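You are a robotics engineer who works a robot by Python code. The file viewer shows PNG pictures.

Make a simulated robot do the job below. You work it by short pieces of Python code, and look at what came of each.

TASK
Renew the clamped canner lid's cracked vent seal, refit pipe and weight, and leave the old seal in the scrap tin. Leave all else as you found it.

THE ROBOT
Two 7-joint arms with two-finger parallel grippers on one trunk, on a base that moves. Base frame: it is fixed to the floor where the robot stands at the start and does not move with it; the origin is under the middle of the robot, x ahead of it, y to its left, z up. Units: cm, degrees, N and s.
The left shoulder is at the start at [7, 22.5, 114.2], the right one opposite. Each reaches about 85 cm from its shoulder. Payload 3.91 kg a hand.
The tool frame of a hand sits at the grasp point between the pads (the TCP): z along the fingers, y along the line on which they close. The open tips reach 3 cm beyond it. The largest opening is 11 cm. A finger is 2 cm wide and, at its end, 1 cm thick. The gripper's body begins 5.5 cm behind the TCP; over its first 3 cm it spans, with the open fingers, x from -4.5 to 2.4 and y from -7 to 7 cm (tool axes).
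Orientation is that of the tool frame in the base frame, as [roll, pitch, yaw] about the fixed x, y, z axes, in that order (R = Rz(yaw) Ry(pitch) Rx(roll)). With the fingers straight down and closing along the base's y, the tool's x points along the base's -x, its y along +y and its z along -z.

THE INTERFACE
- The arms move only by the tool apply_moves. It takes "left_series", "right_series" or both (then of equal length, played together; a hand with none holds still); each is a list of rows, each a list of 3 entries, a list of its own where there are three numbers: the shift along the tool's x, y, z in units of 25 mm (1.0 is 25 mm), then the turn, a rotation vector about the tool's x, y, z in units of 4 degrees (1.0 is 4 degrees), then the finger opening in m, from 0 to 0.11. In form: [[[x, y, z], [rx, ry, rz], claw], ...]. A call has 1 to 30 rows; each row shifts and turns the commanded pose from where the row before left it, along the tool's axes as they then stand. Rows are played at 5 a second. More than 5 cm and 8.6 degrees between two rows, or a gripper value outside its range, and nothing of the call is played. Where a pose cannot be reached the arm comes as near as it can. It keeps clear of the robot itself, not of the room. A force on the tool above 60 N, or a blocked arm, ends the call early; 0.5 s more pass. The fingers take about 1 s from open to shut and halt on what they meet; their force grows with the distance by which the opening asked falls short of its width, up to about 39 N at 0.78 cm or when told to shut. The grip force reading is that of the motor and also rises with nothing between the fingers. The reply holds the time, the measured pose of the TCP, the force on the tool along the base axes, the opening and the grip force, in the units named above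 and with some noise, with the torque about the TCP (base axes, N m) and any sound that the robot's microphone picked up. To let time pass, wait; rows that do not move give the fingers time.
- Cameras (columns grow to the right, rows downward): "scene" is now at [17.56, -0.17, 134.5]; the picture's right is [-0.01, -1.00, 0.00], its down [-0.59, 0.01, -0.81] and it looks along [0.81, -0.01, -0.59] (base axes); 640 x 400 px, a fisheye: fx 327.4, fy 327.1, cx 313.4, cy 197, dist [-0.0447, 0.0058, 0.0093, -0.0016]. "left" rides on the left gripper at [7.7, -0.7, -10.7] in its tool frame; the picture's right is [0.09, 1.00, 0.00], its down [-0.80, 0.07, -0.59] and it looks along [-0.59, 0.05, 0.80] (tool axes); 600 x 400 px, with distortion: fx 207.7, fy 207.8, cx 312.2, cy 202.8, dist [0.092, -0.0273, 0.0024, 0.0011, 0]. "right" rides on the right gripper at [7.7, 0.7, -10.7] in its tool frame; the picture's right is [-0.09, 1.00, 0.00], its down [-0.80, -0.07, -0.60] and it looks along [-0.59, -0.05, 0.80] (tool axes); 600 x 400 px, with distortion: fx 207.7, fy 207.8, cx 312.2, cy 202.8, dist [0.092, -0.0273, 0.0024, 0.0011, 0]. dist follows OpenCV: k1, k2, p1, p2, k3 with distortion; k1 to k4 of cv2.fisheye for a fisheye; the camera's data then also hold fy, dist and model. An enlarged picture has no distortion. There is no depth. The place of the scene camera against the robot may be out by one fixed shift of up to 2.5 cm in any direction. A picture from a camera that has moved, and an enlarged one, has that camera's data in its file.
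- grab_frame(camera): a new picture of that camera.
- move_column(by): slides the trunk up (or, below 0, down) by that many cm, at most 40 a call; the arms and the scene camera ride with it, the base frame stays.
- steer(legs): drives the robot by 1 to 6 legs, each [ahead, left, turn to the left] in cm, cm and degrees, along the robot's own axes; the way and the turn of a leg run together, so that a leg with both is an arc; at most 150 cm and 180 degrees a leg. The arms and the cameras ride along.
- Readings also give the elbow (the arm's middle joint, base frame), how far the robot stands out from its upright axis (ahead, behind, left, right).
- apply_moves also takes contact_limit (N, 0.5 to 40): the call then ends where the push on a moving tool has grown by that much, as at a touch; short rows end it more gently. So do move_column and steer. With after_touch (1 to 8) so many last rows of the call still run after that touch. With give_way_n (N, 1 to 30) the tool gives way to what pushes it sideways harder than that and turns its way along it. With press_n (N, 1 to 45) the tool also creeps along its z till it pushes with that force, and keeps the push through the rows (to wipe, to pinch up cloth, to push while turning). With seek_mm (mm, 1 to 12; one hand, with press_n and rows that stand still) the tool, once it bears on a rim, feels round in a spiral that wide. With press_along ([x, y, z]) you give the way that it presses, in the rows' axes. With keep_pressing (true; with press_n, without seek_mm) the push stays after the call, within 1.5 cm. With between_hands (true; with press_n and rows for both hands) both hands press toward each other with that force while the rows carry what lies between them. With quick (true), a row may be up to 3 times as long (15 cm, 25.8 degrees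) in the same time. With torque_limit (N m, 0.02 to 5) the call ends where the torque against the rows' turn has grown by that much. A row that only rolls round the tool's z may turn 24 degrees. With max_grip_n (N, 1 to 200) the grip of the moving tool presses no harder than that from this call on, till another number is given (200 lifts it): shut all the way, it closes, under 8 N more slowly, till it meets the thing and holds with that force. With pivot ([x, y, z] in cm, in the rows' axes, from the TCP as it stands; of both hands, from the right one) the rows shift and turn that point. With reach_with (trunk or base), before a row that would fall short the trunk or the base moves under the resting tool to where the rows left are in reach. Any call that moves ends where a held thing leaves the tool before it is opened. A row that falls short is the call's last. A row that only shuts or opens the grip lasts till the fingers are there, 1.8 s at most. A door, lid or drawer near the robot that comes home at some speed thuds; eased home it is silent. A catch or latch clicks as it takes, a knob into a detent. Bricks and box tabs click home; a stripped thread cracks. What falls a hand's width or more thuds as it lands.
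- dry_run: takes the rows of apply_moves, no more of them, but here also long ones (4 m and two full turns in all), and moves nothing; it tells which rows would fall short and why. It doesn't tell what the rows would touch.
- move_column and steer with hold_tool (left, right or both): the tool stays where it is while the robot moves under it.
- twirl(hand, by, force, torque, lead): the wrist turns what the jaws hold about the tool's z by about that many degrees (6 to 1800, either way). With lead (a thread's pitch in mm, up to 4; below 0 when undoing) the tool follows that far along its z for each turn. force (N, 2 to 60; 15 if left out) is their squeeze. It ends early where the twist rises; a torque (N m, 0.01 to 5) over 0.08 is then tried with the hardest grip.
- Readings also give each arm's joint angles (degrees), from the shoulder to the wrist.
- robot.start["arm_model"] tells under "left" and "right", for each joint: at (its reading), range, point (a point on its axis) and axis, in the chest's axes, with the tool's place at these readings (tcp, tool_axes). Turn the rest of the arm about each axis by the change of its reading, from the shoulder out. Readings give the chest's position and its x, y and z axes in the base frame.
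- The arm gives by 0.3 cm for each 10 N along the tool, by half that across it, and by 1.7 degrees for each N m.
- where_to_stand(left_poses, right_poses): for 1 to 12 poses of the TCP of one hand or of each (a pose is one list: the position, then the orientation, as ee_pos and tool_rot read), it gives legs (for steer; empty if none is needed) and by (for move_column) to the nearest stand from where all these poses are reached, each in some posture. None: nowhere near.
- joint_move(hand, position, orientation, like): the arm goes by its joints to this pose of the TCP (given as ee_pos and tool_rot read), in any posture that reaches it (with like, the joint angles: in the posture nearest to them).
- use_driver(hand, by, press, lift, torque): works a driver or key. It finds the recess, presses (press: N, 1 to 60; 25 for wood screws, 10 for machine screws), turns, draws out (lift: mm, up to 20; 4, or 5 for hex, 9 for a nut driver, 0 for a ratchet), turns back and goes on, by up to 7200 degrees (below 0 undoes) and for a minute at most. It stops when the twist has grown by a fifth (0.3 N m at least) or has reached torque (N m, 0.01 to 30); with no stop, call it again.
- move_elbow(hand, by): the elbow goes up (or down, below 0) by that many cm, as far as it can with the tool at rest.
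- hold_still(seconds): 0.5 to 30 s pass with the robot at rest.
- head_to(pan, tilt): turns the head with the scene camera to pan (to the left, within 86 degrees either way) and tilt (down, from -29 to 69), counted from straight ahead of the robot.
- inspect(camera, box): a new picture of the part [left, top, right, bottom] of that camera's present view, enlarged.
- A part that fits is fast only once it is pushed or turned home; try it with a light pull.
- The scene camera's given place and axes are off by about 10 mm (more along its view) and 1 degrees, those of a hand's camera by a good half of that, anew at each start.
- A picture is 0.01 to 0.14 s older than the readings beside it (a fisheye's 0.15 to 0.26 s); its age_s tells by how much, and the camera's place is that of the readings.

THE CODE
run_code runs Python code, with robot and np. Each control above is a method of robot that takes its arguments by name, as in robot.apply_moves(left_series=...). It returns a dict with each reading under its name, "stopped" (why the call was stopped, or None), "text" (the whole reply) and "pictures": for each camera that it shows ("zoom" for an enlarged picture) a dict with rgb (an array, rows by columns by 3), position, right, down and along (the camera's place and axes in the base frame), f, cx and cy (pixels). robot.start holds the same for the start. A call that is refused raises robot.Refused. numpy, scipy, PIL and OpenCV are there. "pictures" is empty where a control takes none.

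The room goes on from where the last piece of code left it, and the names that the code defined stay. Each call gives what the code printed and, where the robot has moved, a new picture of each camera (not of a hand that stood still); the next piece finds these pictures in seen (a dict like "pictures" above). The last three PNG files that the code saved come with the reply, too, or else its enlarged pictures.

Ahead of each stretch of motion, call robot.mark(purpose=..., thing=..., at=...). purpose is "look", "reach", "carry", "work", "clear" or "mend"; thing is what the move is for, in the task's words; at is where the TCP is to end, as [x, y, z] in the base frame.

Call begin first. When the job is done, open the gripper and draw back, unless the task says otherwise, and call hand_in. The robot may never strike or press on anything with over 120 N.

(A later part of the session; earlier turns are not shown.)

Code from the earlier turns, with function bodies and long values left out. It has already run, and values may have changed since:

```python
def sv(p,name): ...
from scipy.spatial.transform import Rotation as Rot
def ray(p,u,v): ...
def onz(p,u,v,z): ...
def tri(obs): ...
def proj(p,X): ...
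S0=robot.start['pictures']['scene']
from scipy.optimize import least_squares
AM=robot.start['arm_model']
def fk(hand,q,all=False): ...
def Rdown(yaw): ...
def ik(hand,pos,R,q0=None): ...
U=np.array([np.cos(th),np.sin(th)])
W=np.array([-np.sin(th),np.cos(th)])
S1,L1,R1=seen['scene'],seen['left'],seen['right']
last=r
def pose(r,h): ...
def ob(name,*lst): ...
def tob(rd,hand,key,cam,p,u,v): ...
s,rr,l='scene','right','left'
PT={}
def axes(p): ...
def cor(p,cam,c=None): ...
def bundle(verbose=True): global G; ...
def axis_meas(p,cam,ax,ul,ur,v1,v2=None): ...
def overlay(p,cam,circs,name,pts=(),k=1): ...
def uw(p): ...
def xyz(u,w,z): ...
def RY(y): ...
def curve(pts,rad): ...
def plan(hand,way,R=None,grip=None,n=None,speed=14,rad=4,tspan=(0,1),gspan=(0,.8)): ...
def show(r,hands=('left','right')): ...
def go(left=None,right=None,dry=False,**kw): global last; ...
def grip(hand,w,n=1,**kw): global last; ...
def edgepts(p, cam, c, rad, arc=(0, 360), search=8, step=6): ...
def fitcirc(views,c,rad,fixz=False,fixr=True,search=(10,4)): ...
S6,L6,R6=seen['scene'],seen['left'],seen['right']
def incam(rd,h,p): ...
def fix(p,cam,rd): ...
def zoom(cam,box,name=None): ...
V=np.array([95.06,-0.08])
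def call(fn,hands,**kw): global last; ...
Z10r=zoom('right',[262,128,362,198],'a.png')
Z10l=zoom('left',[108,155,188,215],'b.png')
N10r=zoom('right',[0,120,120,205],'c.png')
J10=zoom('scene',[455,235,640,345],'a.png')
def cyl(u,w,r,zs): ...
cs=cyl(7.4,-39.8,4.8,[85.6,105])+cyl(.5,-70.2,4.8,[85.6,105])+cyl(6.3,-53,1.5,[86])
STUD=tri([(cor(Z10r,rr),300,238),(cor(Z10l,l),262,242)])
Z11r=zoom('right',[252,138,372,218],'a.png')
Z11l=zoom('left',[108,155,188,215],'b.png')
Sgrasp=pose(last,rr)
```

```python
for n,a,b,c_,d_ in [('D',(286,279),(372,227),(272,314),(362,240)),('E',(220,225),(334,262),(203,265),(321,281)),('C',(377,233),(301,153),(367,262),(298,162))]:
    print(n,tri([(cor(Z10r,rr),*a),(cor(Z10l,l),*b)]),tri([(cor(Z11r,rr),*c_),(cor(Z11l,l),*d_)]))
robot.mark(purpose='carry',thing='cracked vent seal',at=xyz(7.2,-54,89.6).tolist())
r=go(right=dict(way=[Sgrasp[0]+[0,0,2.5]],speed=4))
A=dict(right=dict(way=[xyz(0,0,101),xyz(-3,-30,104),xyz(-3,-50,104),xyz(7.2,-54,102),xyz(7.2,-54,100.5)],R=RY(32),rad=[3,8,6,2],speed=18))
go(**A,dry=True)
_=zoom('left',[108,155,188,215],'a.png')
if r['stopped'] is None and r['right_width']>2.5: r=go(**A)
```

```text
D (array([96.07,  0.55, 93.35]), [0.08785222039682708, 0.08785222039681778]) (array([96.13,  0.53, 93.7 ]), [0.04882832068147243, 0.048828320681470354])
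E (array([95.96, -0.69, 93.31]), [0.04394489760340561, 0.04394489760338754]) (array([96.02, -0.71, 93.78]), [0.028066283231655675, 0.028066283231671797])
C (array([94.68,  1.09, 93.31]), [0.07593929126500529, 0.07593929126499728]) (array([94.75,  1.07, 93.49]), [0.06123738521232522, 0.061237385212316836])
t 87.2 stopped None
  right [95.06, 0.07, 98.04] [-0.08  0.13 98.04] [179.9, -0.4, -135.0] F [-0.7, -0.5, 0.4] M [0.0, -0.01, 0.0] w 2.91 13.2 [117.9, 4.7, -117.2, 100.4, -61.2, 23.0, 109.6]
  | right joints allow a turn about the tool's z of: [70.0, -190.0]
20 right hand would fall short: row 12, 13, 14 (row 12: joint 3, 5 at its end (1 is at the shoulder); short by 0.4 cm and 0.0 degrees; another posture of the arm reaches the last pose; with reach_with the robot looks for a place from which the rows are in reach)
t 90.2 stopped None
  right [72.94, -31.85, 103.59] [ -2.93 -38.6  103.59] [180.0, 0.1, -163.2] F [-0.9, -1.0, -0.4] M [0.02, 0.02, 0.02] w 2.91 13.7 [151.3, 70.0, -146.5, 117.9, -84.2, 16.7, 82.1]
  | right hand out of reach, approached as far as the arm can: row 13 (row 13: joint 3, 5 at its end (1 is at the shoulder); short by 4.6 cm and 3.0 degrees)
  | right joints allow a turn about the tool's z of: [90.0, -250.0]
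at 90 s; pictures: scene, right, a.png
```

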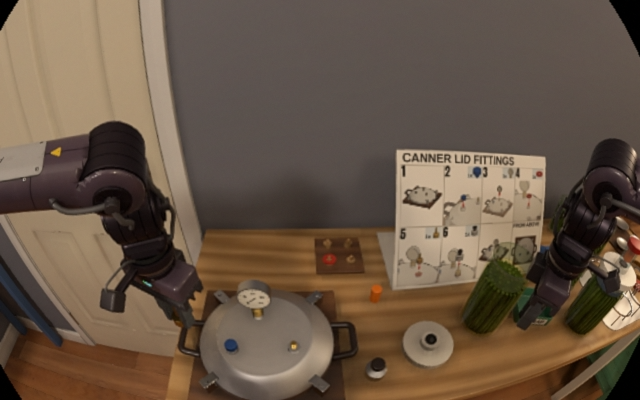

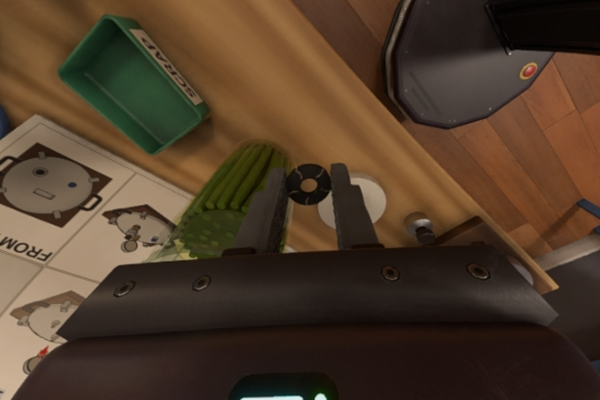

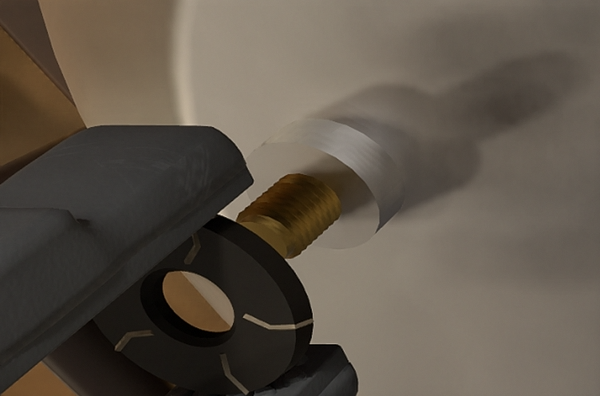

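```python
print(r['text'])
T12=zoom('right',[45,0,245,165],'a.png'); Z12r=zoom('right',[252,138,372,218],'b.png'); R12=fix(seen['right'],rr,last)
print([uw(onz(cor(R12,rr),u,v,89.2)) for u,v in [(107,13),(212,110),(154,155),(57,72)]])
for wp in [(0,-48,103),(-1,-49,102),(1,-48,103.5)]:
    go(right=dict(way=[xyz(*wp),xyz(6,-52.5,102)],R=RY(32),rad=6,speed=12),dry=True)
```

```text
time: 90.2
left_ee_pos: [104.26, 15.55, 101.98]
left_tool_rot: [179.9, 0.0, 130.7]
left_ft_force: [0.2, -0.2, -0.7]
left_moment: [-0.01, -0.02, 0.02]
left_width: 2.59
left_grasp_force: 38.2
left_joint angles: [126.1, 46.5, -122.5, 118.2, -74.2, 18.6, 138.3]
left_elbow: [100.51, 43.65, 135.02]
right_ee_pos: [72.94, -31.85, 103.59]
right_tool_rot: [180.0, 0.1, -163.2]
right_ft_force: [-0.9, -1.0, -0.4]
right_moment: [0.02, 0.02, 0.02]
right_width: 2.91
right_grasp_force: 13.7
right_joint angles: [151.3, 70.0, -146.5, 117.9, -84.2, 16.7, 82.1]
right_elbow: [43.76, -31.13, 131.86]
right hand out of reach, approached as far as the arm can: row 13 (row 13: joint 3, 5 at its end (1 is at the shoulder); short by 4.6 cm and 3.0 degrees)
right joints allow a turn about the tool's z of: [90.0, -250.0]
trunk travel left (down, up): [-72.4, 21.6]
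robot x, y, heading: [57.07, 19.4, -30.3]
stands out: [47.5, 26.5, 50.7, 58.1]
chest position: [57.56, 19.18, 122.87]
chest axes: [[0.8635, -0.5043, -0.0038], [0.5043, 0.8635, 0.0], [0.0033, -0.0019, 1.0]]
head pan, tilt: [-0.8, 35.8]
[array([  1.72, -57.16,  89.2 ]), array([  2.9 , -47.54,  89.2 ]), array([ 12.32, -50.22,  89.2 ]), array([  9.61, -59.58,  89.2 ])]
9 right hand would fall short: row 2, 3 (row 2: joint 3, 5 at its end (1 is at the shoulder); short by 1.7 cm and 1.0 degrees; another posture of the arm reaches the last pose; with reach_with the robot looks for a place from which the rows are in reach)
9 right hand would fall short: row 1, 2, 3, 4 (row 1: joint 3, 5 at its end (1 is at the shoulder); short by 0.4 cm and 0.0 degrees; another posture of the arm reaches the last pose; with reach_with the robot looks for a place from which the rows are in reach)
9 right hand would fall short: row 2, 3 (row 2: joint 3, 5 at its end (1 is at the shoulder); short by 1.6 cm and 1.0 degrees; another posture of the arm reaches the last pose; with reach_with the robot looks for a place from which the rows are in reach)
at 90 s; pictures: scene, a.png, b.png
```

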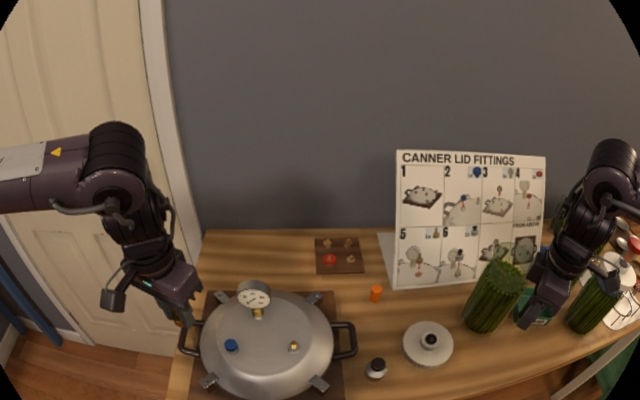

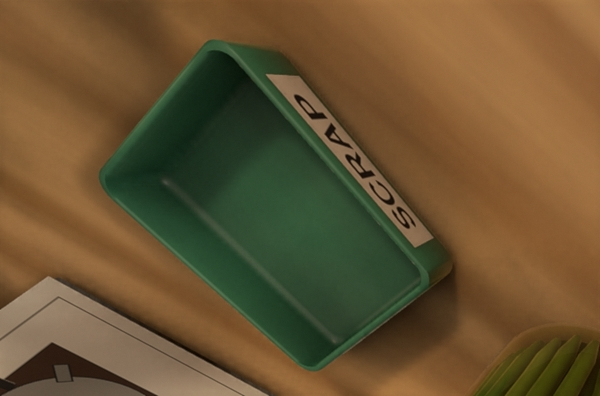

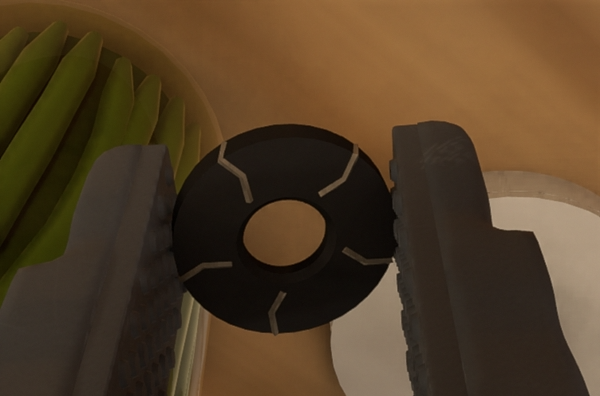

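```python
def tochest(p,R):
    C=np.array(last['chest axes']).T; return C.T@(np.array(p)-last['chest position']),C.T@R
def margin(hand,p,R,q0=None):
    pc,Rc=tochest(p,R); m=AM[hand]; lo,hi=np.array(m['range']).T
    q0=np.array(last[hand+'_joint angles'] if q0 is None else q0,float)
    def f(q):
        a,Rq=fk(hand,q); return np.r_[a-pc,Rot.from_matrix(Rq@Rc.T).as_rotvec()*30,0.02*np.exp(-np.minimum(q-lo,hi-q)/8)]
    so=least_squares(f,q0);q=so.x; return round(float(np.minimum(q-lo,hi-q).min()),1),q.round(0),round(float(np.linalg.norm(so.fun[:6])),2)
for P,y in [((-2.9,-38.6,103.6),47),((-2,-42,103),42),((-1,-44,101),40),((0,-48,103),38),((0,-48,100.5),38),((2,-47,101),38),((6.7,-53.6,102),32),((6.7,-53.6,90),32),((7,-53,110),32),((7,-40,110),40),((12,-30,110),40),((25.2,-7,90),45),((25.2,-7,97),45),((25.2,-7,90),75)]:
    print(P,y,margin(rr,xyz(*P),RY(y)))
for wp in [(0,-47,100.5),(0.5,-47,100.7),(-.5,-47,100.3)]:
    go(right=dict(way=[xyz(*wp),xyz(6,-52.5,100.5)],R=RY(32),rad=4,speed=10),dry=True)
```

```text
(-2.9, -38.6, 103.6) 47 (-0.4, array([ 149.,   70., -144.,  117.,  -84.,   17.,   82.]), 0.0)
(-2, -42, 103) 42 (-1.8, array([ 148.,   72., -145.,  111.,  -86.,   15.,   79.]), 0.0)
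(-1, -44, 101) 40 (-0.2, array([ 143.,   73., -143.,  106.,  -84.,   12.,   77.]), 0.0)
(0, -48, 103) 38 (-2.6, array([ 146.,   72., -146.,   98.,  -87.,   14.,   71.]), 0.0)
(0, -48, 100.5) 38 (-0.4, array([ 141.,   74., -143.,   98.,  -84.,   12.,   71.]), 0.0)
(2, -47, 101) 38 (1.9, array([ 137.,   69., -142.,   96.,  -82.,   15.,   73.]), 0.0)
(6.7, -53.6, 102) 32 (3.6, array([ 129.,   60., -141.,   73.,  -80.,   22.,   64.]), 0.0)
(6.7, -53.6, 90) 32 (15.1, array([ 105.,   63., -128.,   70.,  -69.,   15.,   66.]), 0.0)
(7, -53, 110) 32 (-2.5, array([ 139.,   53., -147.,   69.,  -87.,   30.,   61.]), 0.0)
(7, -40, 110) 40 (2.9, array([ 142.,   49., -143.,   90.,  -81.,   31.,   79.]), 0.0)
(12, -30, 110) 40 (9.4, array([ 134.,   33., -137.,   84.,  -75.,   37.,   91.]), 0.0)
(25.2, -7, 90) 45 (-20.3, array([  88.,  -17., -167.,   19.,  -33.,   66.,  121.]), 0.08)
(25.2, -7, 97) 45 (-15.6, array([  98.,  -17., -163.,   25.,  -42.,   68.,  114.]), 0.02)
(25.2, -7, 90) 75 (-20.3, array([  88.,  -17., -167.,   19.,  -33.,   66.,   91.]), 0.08)
10 right hand would fall short: row 2 (row 2: joint 3, 5 at its end (1 is at the shoulder); short by 0.7 cm and 1.0 degrees; another posture of the arm reaches the last pose; with reach_with the robot looks for a place from which the rows are in reach)
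10 every row is in reach
10 right hand would fall short: row 2 (row 2: joint 3, 5 at its end (1 is at the shoulder); short by 0.7 cm and 1.0 degrees; another posture of the arm reaches the last pose; with reach_with the robot looks for a place from which the rows are in reach)
at 90 s; pictures: scene
```

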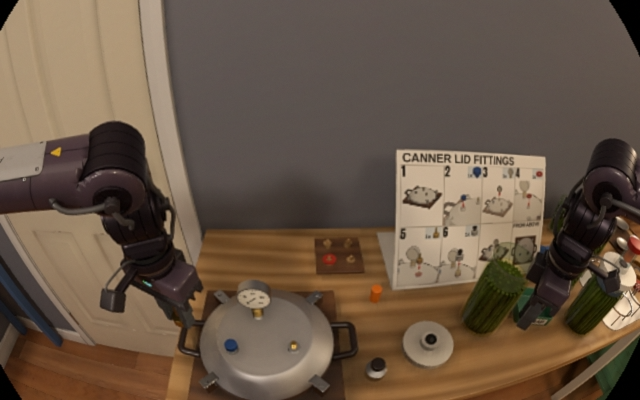

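```python
U3,W3=np.r_[U,0],np.r_[W,0]
def RL(y,fwd=0,left=0): return Rot.from_rotvec(np.radians(-fwd*W3+left*U3)).as_matrix()@RY(y)
print(RL(0,10)[:,2]@U3,RL(0,0,10)[:,2]@W3)
for f_,l_ in [(8,0),(0,-8),(-8,0),(0,8),(6,-6)]:
    print(f_,l_,[margin(rr,xyz(*P),RL(y,f_,l_))[:2] for P,y in [((-2,-42,103),42),((0,-48,102),38),((6.7,-53.6,100),32)]])
A=dict(right=dict(way=[xyz(0,-47,101.5),xyz(6.3,-53,100)],R=RL(34,7,-4),rad=5,speed=10,tspan=(0,.35)))
go(**A,dry=True)
```

```text
0.17364817766693036 0.17364817766693047
8 0 [(-3.0, array([ 152.,   82., -144.,  116.,  -87.,    6.,   79.])), (-2.2, array([ 148.,   83., -142.,  104.,  -86.,    4.,   71.])), (8.4, array([ 128.,   71., -134.,   81.,  -76.,   12.,   66.]))]
0 -8 [(-1.8, array([ 147.,   67., -146.,  114.,  -86.,   11.,   85.])), (-2.1, array([ 143.,   70., -146.,  102.,  -86.,    8.,   76.])), (4.9, array([ 126.,   61., -139.,   78.,  -79.,   12.,   70.]))]
-8 0 [(-1.9, array([ 144.,   63., -147.,  105.,  -86.,   23.,   77.])), (-2.5, array([ 139.,   64., -147.,   92.,  -86.,   22.,   69.])), (1.7, array([ 121.,   52., -143.,   63.,  -82.,   30.,   61.]))]
0 8 [(-1.9, array([ 148.,   76., -145.,  108.,  -86.,   19.,   74.])), (-1.5, array([ 143.,   75., -144.,   94.,  -85.,   19.,   66.])), (5.5, array([ 123.,   61., -139.,   67.,  -78.,   29.,   60.]))]
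6 -6 [(-2.2, array([ 150.,   75., -145.,  117.,  -86.,    5.,   84.])), (-2.1, array([ 147.,   78., -144.,  105.,  -86.,    2.,   75.])), (7.2, array([ 128.,   68., -136.,   83.,  -77.,    8.,   69.]))]
10 right hand would fall short: row 2, 4 (row 2: joint 3, 5 at its end (1 is at the shoulder); short by 1.4 cm and 3.0 degrees; another posture of the arm reaches the last pose; with reach_with the robot looks for a place from which the rows are in reach)
at 90 s; pictures: scene
```

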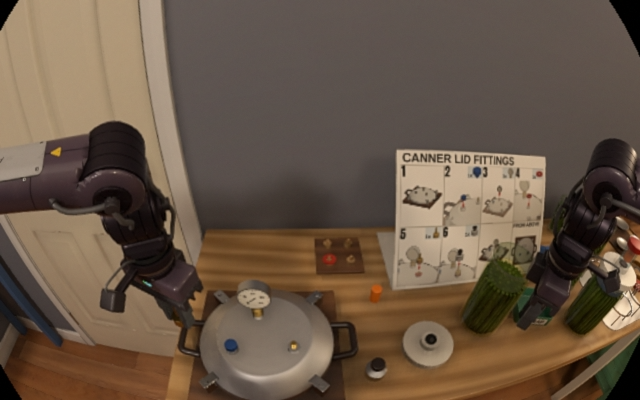

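```python
r=go(right=dict(way=[xyz(0.3,-46,100.6),xyz(6.3,-53,100.3)],R=RY(32),rad=4,speed=10),reach_with='trunk')
print(last['chest position'])
```

```text
t 93.3 stopped None
  right [73.64, -48.95, 100.34] [  6.35 -52.98 100.34] [-179.9, -0.1, -178.2] F [0.3, 0.5, -0.7] M [0.01, -0.01, 0.02] w 2.91 14.1 [130.3, 62.0, -142.9, 77.3, -78.0, 20.7, 67.0]
  | right joints allow a turn about the tool's z of: [100.0, -240.0]
[57.42, 18.9, 122.87]
at 93 s; pictures: scene, right
```

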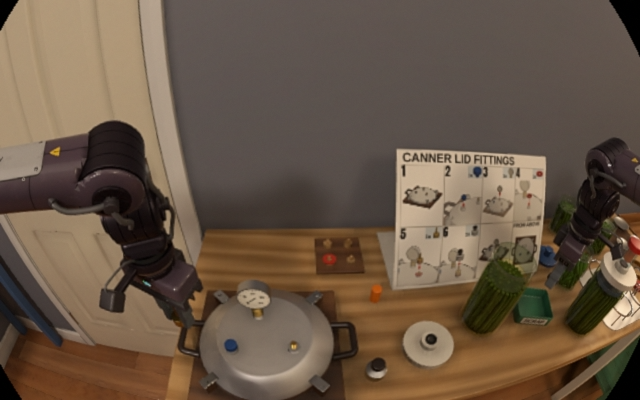

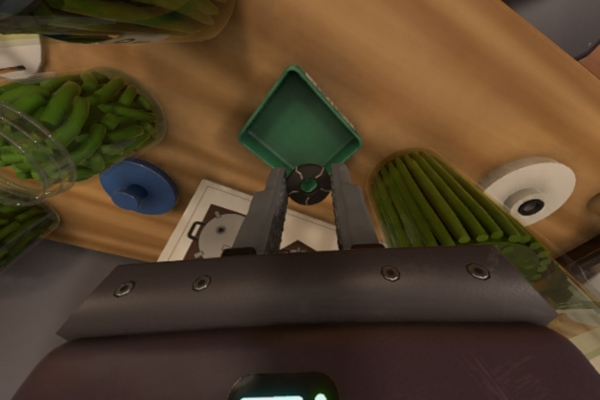

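```python
R13=fix(seen['right'],rr,last)
cn=np.array([uw(onz(cor(R13,rr),u,v,89.2)) for u,v in [(293,63),(364,143),(236,138)]]);print(cn,(cn[1]+cn[2])/2)
r=go(right=dict(way=[xyz(6.6,-53.5,89.7)],R=RY(32),speed=9))
if r['stopped'] is None:
    robot.mark(purpose='clear',thing='cracked vent seal',at=xyz(6.3,-53,100.5).tolist())
    r=grip('right',0.043)
    _=zoom('right',[200,80,420,245],'a.png')
```

```text
[[  1.59 -57.02  89.2 ]
 [  4.37 -47.9   89.2 ]
 [  9.86 -59.64  89.2 ]] [  7.12 -53.77  89.2 ]
t 95.2 stopped None
  right [73.66, -49.43, 89.82] [  6.61 -53.38  89.82] [179.9, 0.1, -178.5] F [-0.4, 0.0, 0.7] M [0.0, -0.05, 0.0] w 2.91 13.3 [106.6, 64.7, -127.3, 72.7, -70.4, 13.2, 66.2]
  | right joints allow a turn about the tool's z of: [110.0, -240.0]
t 96.3 stopped None
  right [73.64, -49.54, 89.97] [  6.65 -53.49  89.97] [179.8, 0.1, -178.5] F [-0.1, -0.2, 0.1] M [0.01, 0.0, 0.0] w 4.33 0.1 [106.7, 64.6, -127.3, 72.6, -70.6, 13.4, 66.1]
  | right joints allow a turn about the tool's z of: [110.0, -240.0]
at 96 s; pictures: scene, right, a.png
```

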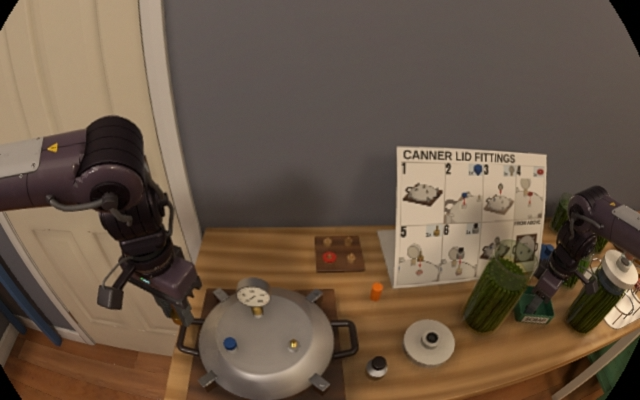

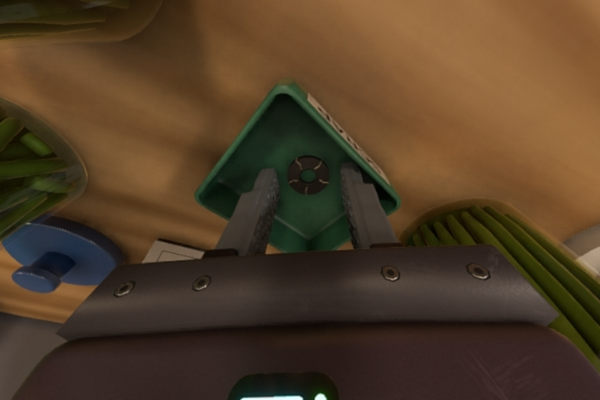

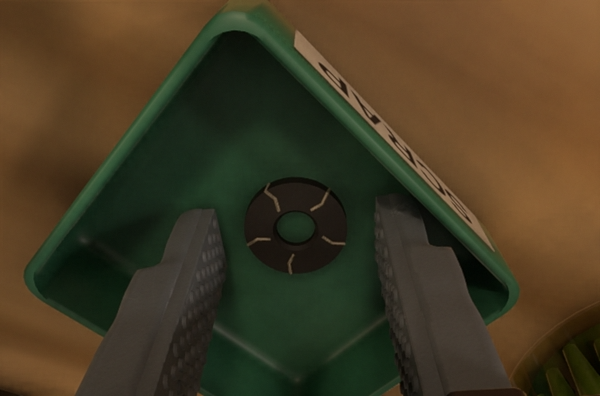

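```python
def P6(p,R): return [float(a) for a in p]+Rot.from_matrix(R).as_euler('xyz',degrees=True).tolist()
NS=PT['newseal']; print(uw(NS))
print(robot.where_to_stand(right_poses=[P6([*NS[:2],90],RY(60)),P6([*NS[:2],96],RY(60)),P6(xyz(0,0,96),RY(75))])['text'])
for du,dw,dz in [(0,0,0),(0,0,-8),(0,0,-14),(4,0,0),(5,0,0),(6,0,0),(4,6,0),(5,5,0),(0,10,0),(6,6,0)]:
    sh=du*U3+dw*W3+[0,0,dz]
    print((du,dw,dz),margin(rr,np.r_[NS[:2],90]-sh,RY(60),[100,0,-130,50,-60,40,100])[:2],margin(rr,xyz(0,0,96)-sh,RY(75))[0],margin(rr,xyz(-2.5,-14.5,100)-sh,RY(60))[0],margin(l,xyz(0,0,98)-sh,RY(-60))[0],margin(l,xyz(0,18,102)-sh,RY(-19))[0])
back=[xyz(6.3,-53,100.6),xyz(0.3,-46,100.6),xyz(-2.5,-38,101),xyz(1,-27,101),xyz(12,-15,100)]
go(right=dict(way=back,R=RY(60),rad=[2,4,5,6],speed=16,tspan=(.15,1)),dry=True)
```

```text
[25.21 -7.06 88.02]
legs: [[7.5, 0.0, 0.0], [0.0, 0.0, 15.0]]
by: 0.0
(0, 0, 0) (-19.7, array([  89.,  -18., -167.,   20.,  -35.,   66.,  105.])) 26.3 21.9 25.2 15.8
(0, 0, -8) (-15.4, array([ 100.,  -17., -162.,   26.,  -43.,   69.,   99.])) 27.0 21.2 25.6 13.5
(0, 0, -14) (-16.6, array([ 108.,  -17., -164.,   30.,  -41.,   74.,  101.])) 27.3 18.7 25.3 11.0
(4, 0, 0) (11.4, array([  92.,  -12., -134.,   29.,  -67.,   39.,   78.])) 27.0 14.8 26.6 15.2
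(5, 0, 0) (15.3, array([  95.,   -8., -130.,   37.,  -67.,   34.,   80.])) 27.0 12.8 27.0 14.8
(6, 0, 0) (18.2, array([  96.,   -5., -128.,   44.,  -66.,   32.,   83.])) 27.0 10.9 25.4 12.6
(4, 6, 0) (17.5, array([  96.,    0., -129.,   41.,  -67.,   32.,   76.])) 25.8 11.9 25.7 17.6
(5, 5, 0) (18.3, array([  97.,    2., -128.,   46.,  -66.,   30.,   79.])) 26.5 10.2 27.4 16.0
(0, 10, 0) (-4.2, array([  90.,   -7., -151.,   21.,  -57.,   55.,   76.])) 23.6 14.6 18.6 17.9
(6, 6, 0) (19.2, array([  98.,    5., -127.,   53.,  -65.,   28.,   81.])) 25.0 7.8 25.9 14.4
19 every row is in reach
at 96 s; pictures: scene
```

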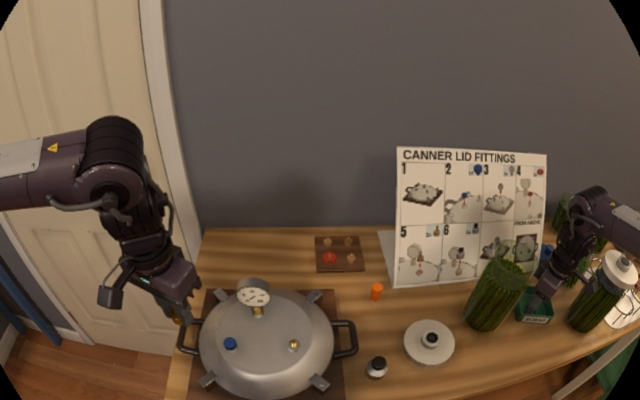

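```python
robot.mark(purpose='reach',thing='new vent seal',at=[float(NS[0]),float(NS[1]),90.0])
back=[xyz(6.3,-53,100.6),xyz(0.3,-46,100.6),xyz(-2.5,-38,101),xyz(1,-26,101),xyz(12,-11,100)]
r=go(right=dict(way=back,R=RY(60),rad=[2,4,5,6],speed=14,tspan=(.15,1),grip=.047),reach_with='trunk')
if r['stopped'] is None and abs(uw(r['right_ee_pos'])[1]+11)<1:
    r=call('steer',[l,rr],legs=[[6,0,0]])
    print(r['robot x, y, heading'])
    A=dict(right=dict(way=[[*NS[:2],96.5],[*NS[:2],93.2]],R=RY(60),rad=3,speed=9))
    go(**A,dry=True)
```

```text
t 101.6 stopped None
  right [99.97, -15.8, 99.88] [ 12.21 -11.05  99.88] [-179.9, -0.2, -150.7] F [-1.0, 0.4, 0.5] M [0.02, 0.01, 0.02] w 4.63 0.1 [117.8, 14.1, -125.2, 83.4, -65.4, 29.5, 97.8]
  | right joints allow a turn about the tool's z of: [80.0, -280.0]
t 103.3 stopped None
  left [109.44, 12.54, 102.0] [  5.99  18.17 102.  ] [179.9, 0.0, 130.7] F [0.4, -0.3, -0.5] M [0.02, -0.04, 0.02] w 2.59 38.3 [126.9, 46.8, -121.9, 118.6, -75.1, 19.4, 138.3]
  right [105.14, -18.74, 99.91] [ 18.16 -10.96  99.91] [-179.9, -0.2, -150.6] F [-0.9, -0.1, -0.4] M [0.02, -0.01, 0.02] w 4.63 0.1 [117.9, 14.2, -125.1, 83.7, -65.4, 29.5, 97.9]
[62.41, 16.31, -30.1]
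8 every row is in reach
at 103 s; pictures: scene, right, left
```

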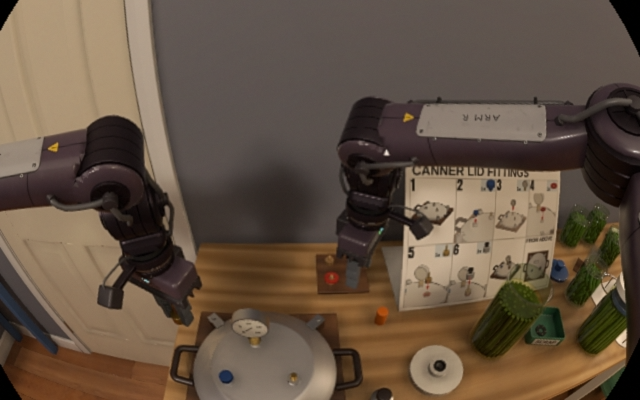

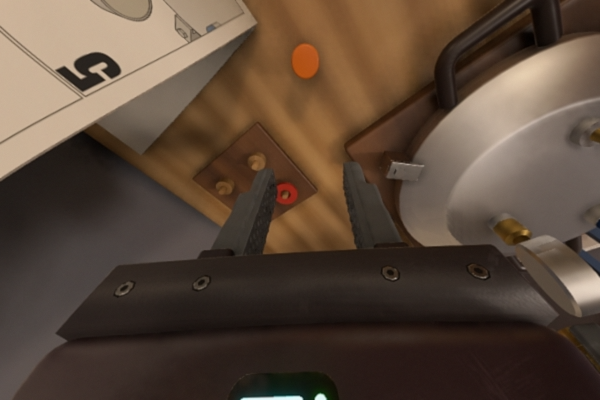

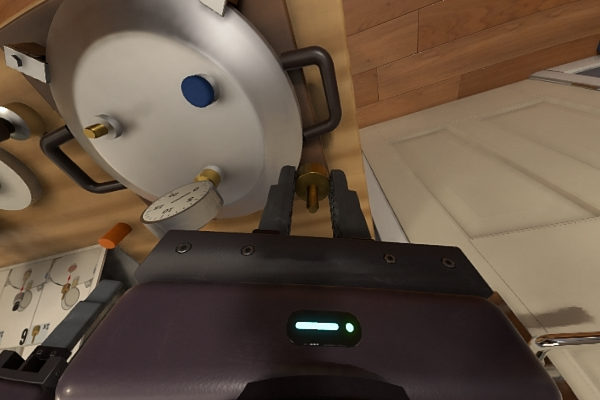

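```python
rd14=dict(last); R14=fix(seen['right'],rr,last)
Z14r=zoom('right',[215,125,335,215]); Z14l=zoom('left',[60,60,240,170])
overlay(Z14r,rr,[(NS,1.5)],'a.png',[PT[n] for n in ('pegFL','pegFR','bFL','bFR')]); overlay(Z14l,l,[],'b.png',[STUD[0],PT['blue']])
print(uw(PT['sheet']),uw(onz(cor(R14,rr),140,155,85.6)))
x,e=tri([(cor(S1,s),397,147),(cor(S0,s),421,71)]);print('sheet top left',uw(x),e)
```

```text
[ 17.11 -20.69  86.19] [ 36.84 -19.95  85.6 ]
sheet top left [ 32.75 -20.2  112.21] [0.18627440630960287, 0.1862744063096442]
at 103 s; pictures: a.png, b.png
```

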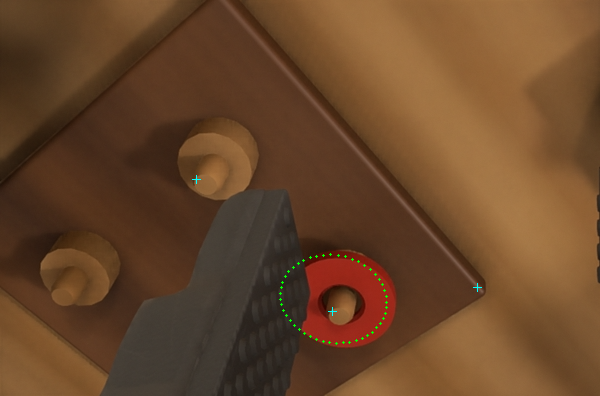

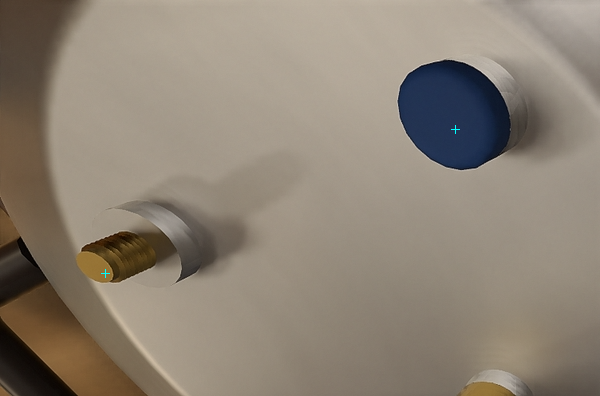

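```python
c=onz(cor(Z14r,rr),343,303,88.02);print(c)
tg=(c+NS)/2
r=go(right=dict(way=[[*tg[:2],96.5],[*tg[:2],93.0]],R=RY(56),rad=3,speed=9))
rd15=dict(last); Z15r=zoom('right',[252,123,372,203],'a.png'); Z15s=zoom('scene',[302,248,362,308],'b.png')
print(last['left_ee_pos'],last['left_tool_rot'],last['robot x, y, heading'])
t,R=pose(last,rr)
for fz,fr in ((True,False),(False,True)):
    c,*e=fitcirc([(Z15r,rr,(90,270))],[*tg[:2],88.02],1.51,fixz=fz,fixr=fr,search=(20,8,4));print(c,e,R.T@(c-t))
```

```text
[113.18 -18.68  88.02]
t 105.2 stopped None
  right [113.22, -18.82, 93.04] [25.16 -6.93 93.04] [-180.0, -0.2, -154.2] F [0.1, -0.1, -0.3] M [0.0, -0.04, -0.04] w 4.63 0.0 [102.8, -2.5, -129.6, 51.9, -64.2, 33.9, 91.8]
  | right joints allow a turn about the tool's z of: [90.0, -280.0]
[109.41, 12.56, 102.02] [179.9, 0.1, 130.7] [62.4, 16.32, -30.1]
[113.21 -18.72  88.02] [1.518, 30, 0.001] [-0.05  0.09  5.02]
[113.17 -18.73  88.1 ] [1.51, 30, 0.001] [-0.01  0.1   4.94]
at 105 s; pictures: scene, right, a.png, b.png
```

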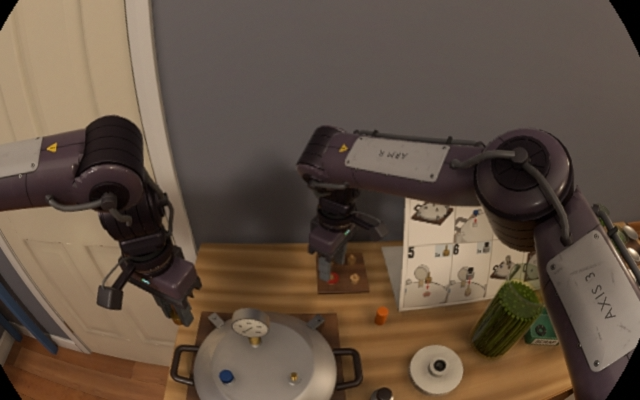

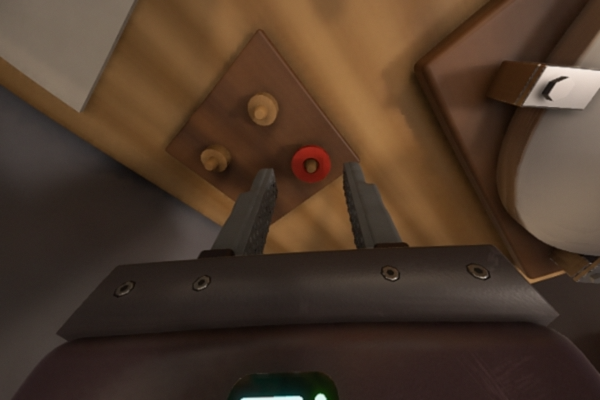

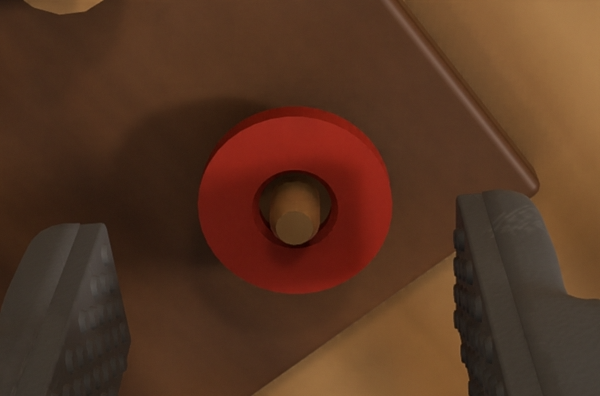

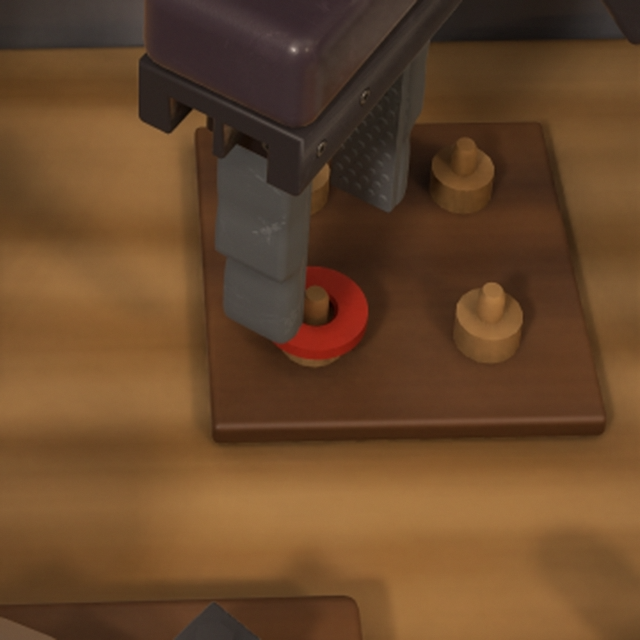

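```python
r=go(right=dict(way=[[113.19,-18.73,89.98]],R=RY(56),speed=4))
Z16a=zoom('right',[252,138,372,218],'a.png')
t,R=pose(last,rr); c,*e=fitcirc([(Z16a,rr,(100,260))],[113.19,-18.73,88.05],1.515,fixz=True,search=(20,8,4));off=R.T@(c-t);print(c,e,off)
if np.abs(off[:2]).max()<.2:
    r=grip('right',0.0,max_grip_n=15)
    Z16r=zoom('right',[252,138,372,218],'b.png'); Z16s=zoom('scene',[302,248,362,308],'c.png'); rd16=dict(last)
```

```text
t 106.5 stopped None
  right [113.16, -18.7, 89.92] [25.05 -6.86 89.92] [179.8, 0.3, -154.6] F [0.5, -1.5, 0.8] M [-0.01, 0.02, 0.0] w 4.63 0.0 [97.9, -2.6, -127.5, 48.5, -64.4, 30.3, 90.1]
  | right joints allow a turn about the tool's z of: [100.0, -280.0]
[113.03 -18.66  88.05] [1.515, 27, 0.003] [0.11 0.08 1.87]
t 108.1 stopped None
  right [113.19, -18.69, 89.95] [25.07 -6.83 89.95] [-180.0, 0.1, -154.6] F [0.2, -0.2, -0.3] M [-0.01, -0.04, 0.03] w 2.81 15.1 [97.9, -3.0, -127.7, 48.2, -64.6, 30.3, 89.9]
  | right joints allow a turn about the tool's z of: [100.0, -280.0]
at 108 s; pictures: scene, right, a.png, b.png, c.png
```

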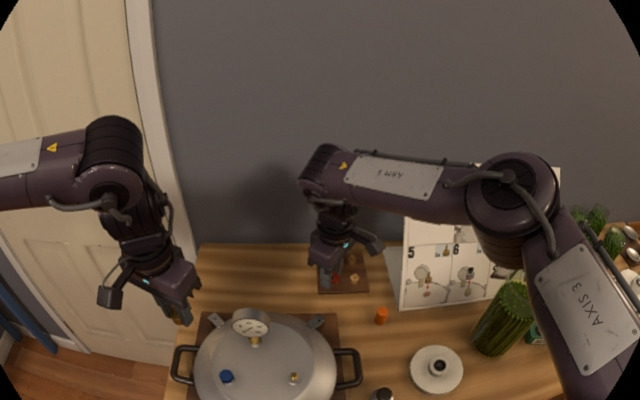

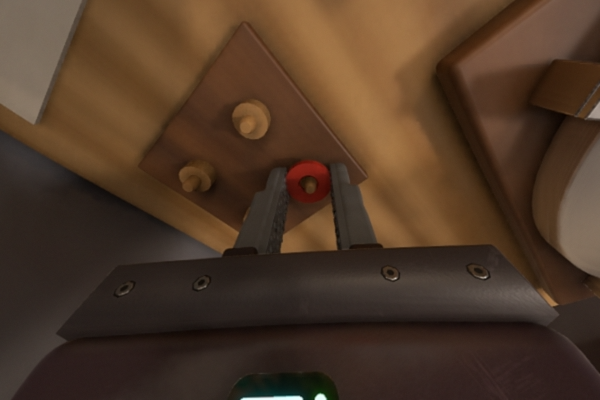

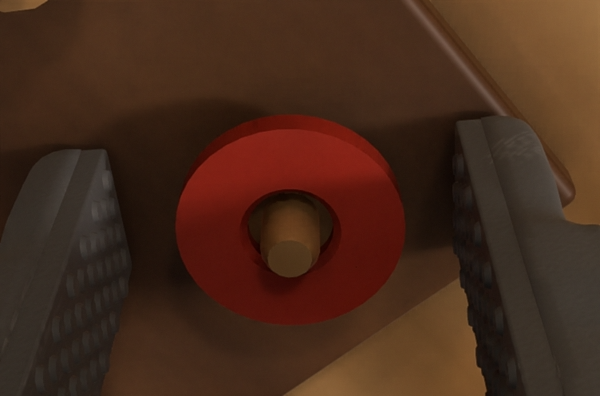

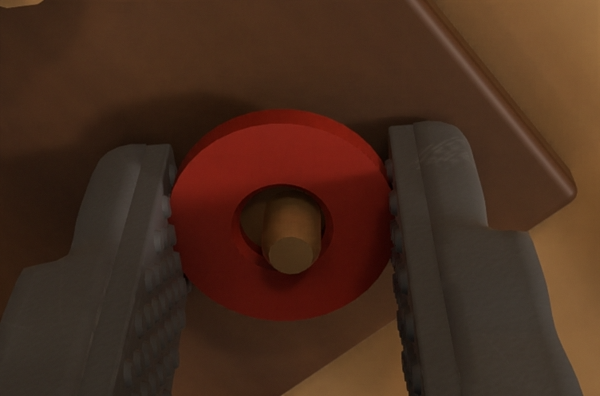

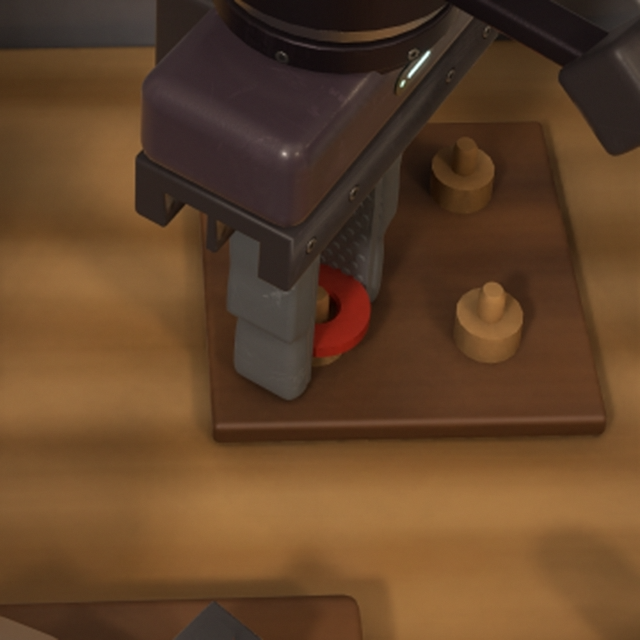

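```python
t,R=pose(last,rr); c,*e=fitcirc([(Z16r,rr,(120,240))],t+R@[.2,-.04,1.9],1.515,fixz=True,search=(8,4));SO=R.T@(c-t);print(SO,e)
ST=onz(cor(Z14l,l),94,267,94.27);print('stud now',ST)
robot.mark(purpose='carry',thing='new vent seal',at=xyz(0,0,95.25).tolist())
r=go(right=dict(way=[t+[0,0,2.2]],speed=4))
tg=(ST+STUD[0])/2-RY(75)@SO
if r['stopped'] is None:
    r=go(right=dict(way=[[*t[:2],99],xyz(8,-4,99.7),[*tg[:2],99.3],[*tg[:2],97.3]],R=RY(75),rad=[4,5,1.5],speed=12))
    rd17=dict(last); Z17r=zoom('right',[252,128,372,208],'a.png'); Z17l=zoom('left',[50,95,150,170],'b.png')
```

```text
[ 0.18 -0.02  1.9 ] [1.515, 20, 0.0]
stud now [94.82 -0.05 94.27]
t 109.2 stopped None
  right [113.17, -18.71, 92.16] [25.06 -6.86 92.16] [-180.0, 0.1, -154.6] F [-0.6, 0.7, -0.1] M [-0.03, 0.01, 0.03] w 2.81 14.8 [100.4, -2.0, -126.4, 50.2, -66.5, 30.8, 89.7]
  | right joints allow a turn about the tool's z of: [100.0, -280.0]
t 112.5 stopped None
  right [95.1, 0.07, 97.25] [-0.04  0.15 97.25] [179.9, -0.1, -135.5] F [0.7, -0.5, -0.1] M [0.01, -0.02, 0.01] w 2.81 15.1 [113.7, 7.9, -108.9, 111.2, -67.2, 16.2, 118.0]
  | right joints allow a turn about the tool's z of: [60.0, -280.0]
at 113 s; pictures: scene, right, a.png, b.png
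```

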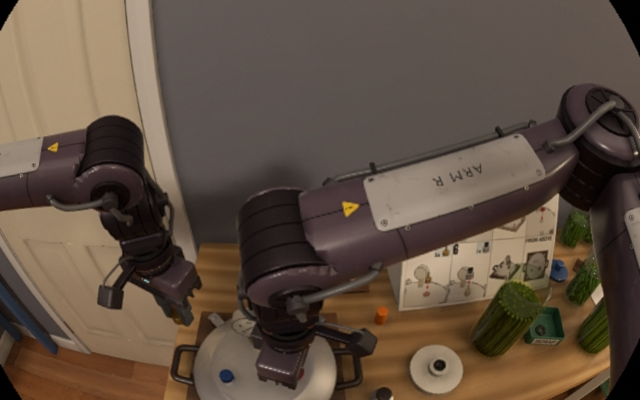

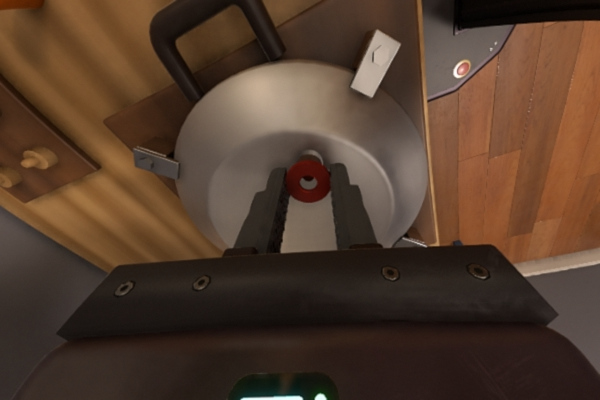

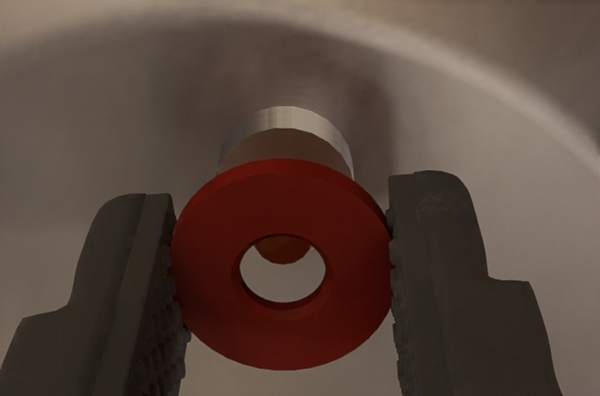

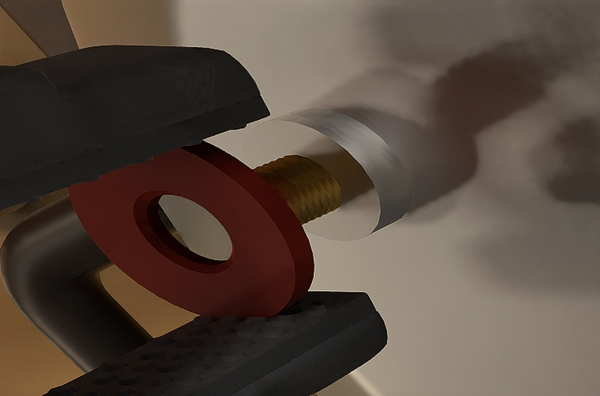

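```python
t,R=pose(last,rr)
sc=t+R@SO
a=fitcirc([(Z17r,rr,(120,240))],sc,1.515,fixz=True); b=fitcirc([(Z17l,l,[(130,230)])],sc,1.515,fixz=True,search=(15,6))
print('seal',sc,a,b, onz(cor(Z17l,l),184,230,sc[2]))
a=fitcirc([(Z17r,rr,(-60,60))],[94.9,-.03,92.9],1.0,fixz=True,fixr=False); b=fitcirc([(Z17l,l,(-90,90))],[94.85,-.03,92.9],1.0,fixz=True,fixr=False)
print('boss',a,b)
print('boss',fitcirc([(Z17r,rr,(-60,60))],[94.9,-.03,92.9],1.0,fixz=True),fitcirc([(Z17l,l,(-90,90))],[94.85,-.03,92.9],1.0,fixz=True))
print('stud',fitcirc([(Z17r,rr,(130,230))],[94.9,-.03,94.27],.42,fixz=True))
overlay(Z17r,rr,[(sc,1.515),([94.92,-.03,92.9],1.0),([94.92,-.03,94.27],.42)],'a.png',k=1.5);overlay(Z17l,l,[(sc,1.515),([94.92,-.03,92.9],1.0),([94.92,-.03,94.27],.42)],'b.png',k=1.5)
```

```text
seal [94.98 -0.07 95.35] (array([94.98, -0.07, 95.35]), 1.515, 20, 0.001) (array([94.78, -0.15, 95.35]), 1.515, 16, 0.002) [94.77 -0.09 95.35]
boss (array([95.  , -0.07, 92.9 ]), 1.04, 20, 0.003) (array([94.88, -0.04, 92.9 ]), 1.083, 30, 0.005)
boss (array([94.96, -0.1 , 92.9 ]), 1.0, 19, 0.004) (array([94.93,  0.04, 92.9 ]), 1.0, 27, 0.011)
stud (array([95.  , -0.07, 94.27]), 0.42, 17, 0.003)
at 113 s; pictures: a.png, b.png
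```

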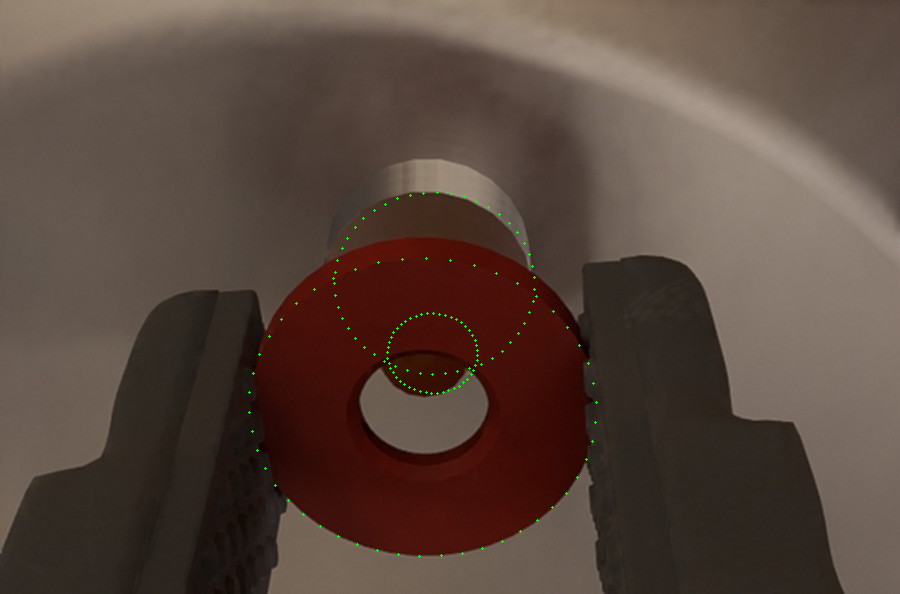

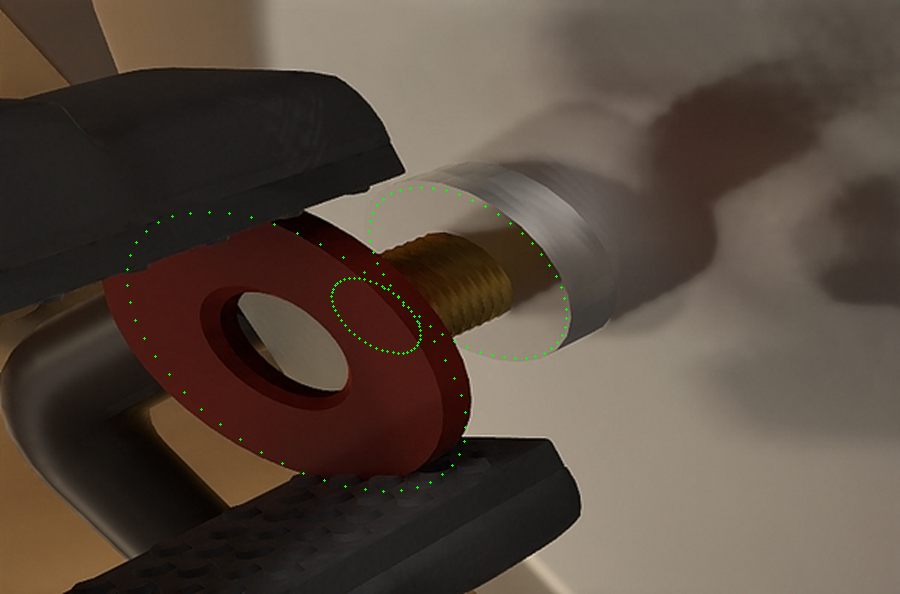

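```python
r=go(right=dict(way=[[t[0]+.03,t[1]+.02,94.95]],speed=1.3),contact_limit=4)
Z18r=zoom('right',[252,128,372,208],'a.png'); Z18l=zoom('left',[50,95,150,170],'b.png')
```

```text
t 115.0 stopped stopped in row 10 (right hand): the force on the tool changed by as much as was asked; the commanded pose now lies on the row's line, as far along as the tool got
  right [95.21, 0.06, 95.33] [ 0.06  0.2  95.33] [179.9, -0.1, -135.5] F [0.4, -0.2, -0.6] M [0.01, 0.02, 0.04] w 2.81 15.9 [111.2, 7.2, -110.6, 110.5, -66.1, 13.5, 117.6]
  | right joints allow a turn about the tool's z of: [60.0, -250.0]
  | stopped in row 10 (right hand): the force on the tool changed by as much as was asked; the commanded pose now lies on the row's line, as far along as the tool got
at 115 s; pictures: scene, right, a.png, b.png
```

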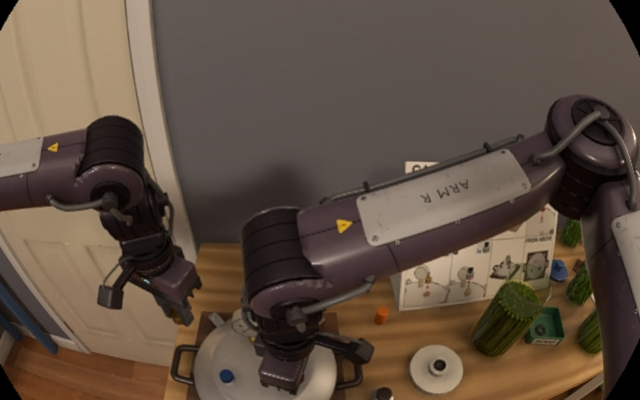

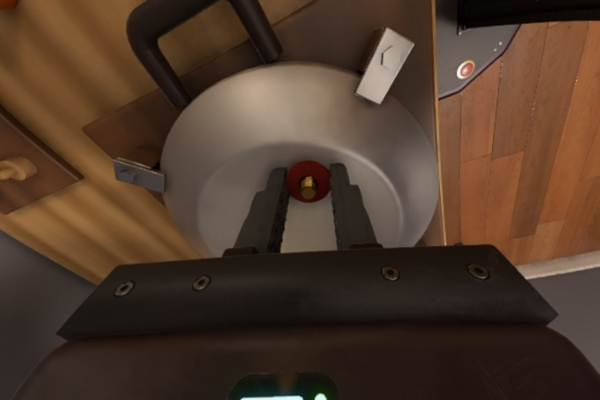

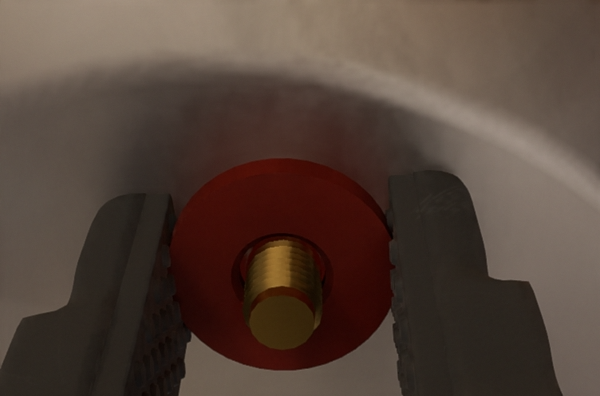

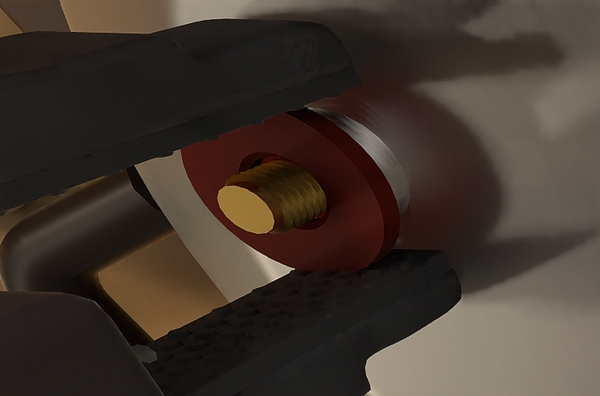

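```python
print(margin(rr,xyz(3,-20,100),RY(22)))
robot.mark(purpose='clear',thing='new vent seal',at=xyz(3,-20,100).tolist())
r=grip('right',0.045)
t,R=pose(last,rr)
r=go(right=dict(way=[[*t[:2],100],xyz(3,-20,100)],R=RY(22),rad=2.5,speed=12,grip=.058,gspan=(.3,1),tspan=(.1,1)))
rd19=dict(last); Z19r=zoom('right',[470,150,600,250],'a.png'); Z19l=zoom('left',[50,95,150,170],'b.png'); Z19s=zoom('scene',[268,350,318,400],'c.png')
```

```text
(17.9, array([ 131.,   42., -128.,  125.,  -66.,   19.,  145.]), 0.0)
t 115.8 stopped None
  right [95.19, 0.07, 95.32] [ 0.04  0.2  95.32] [179.9, -0.2, -135.5] F [-0.2, 0.3, 1.8] M [-0.01, -0.03, -0.03] w 4.49 0.0 [111.2, 7.1, -110.6, 110.4, -66.1, 13.5, 117.6]
  | right joints allow a turn about the tool's z of: [60.0, -250.0]
t 119.2 stopped None
  right [87.44, -18.84, 99.88] [  2.96 -20.03  99.88] [179.7, 0.3, 172.0] F [-0.3, 0.3, -0.4] M [-0.02, -0.02, -0.01] w 5.72 0.1 [122.1, 46.2, -118.2, 125.0, -73.7, 15.1, 143.4]
  | right joints allow a turn about the tool's z of: [30.0, -320.0]
at 119 s; pictures: scene, right, a.png, b.png, c.png
```

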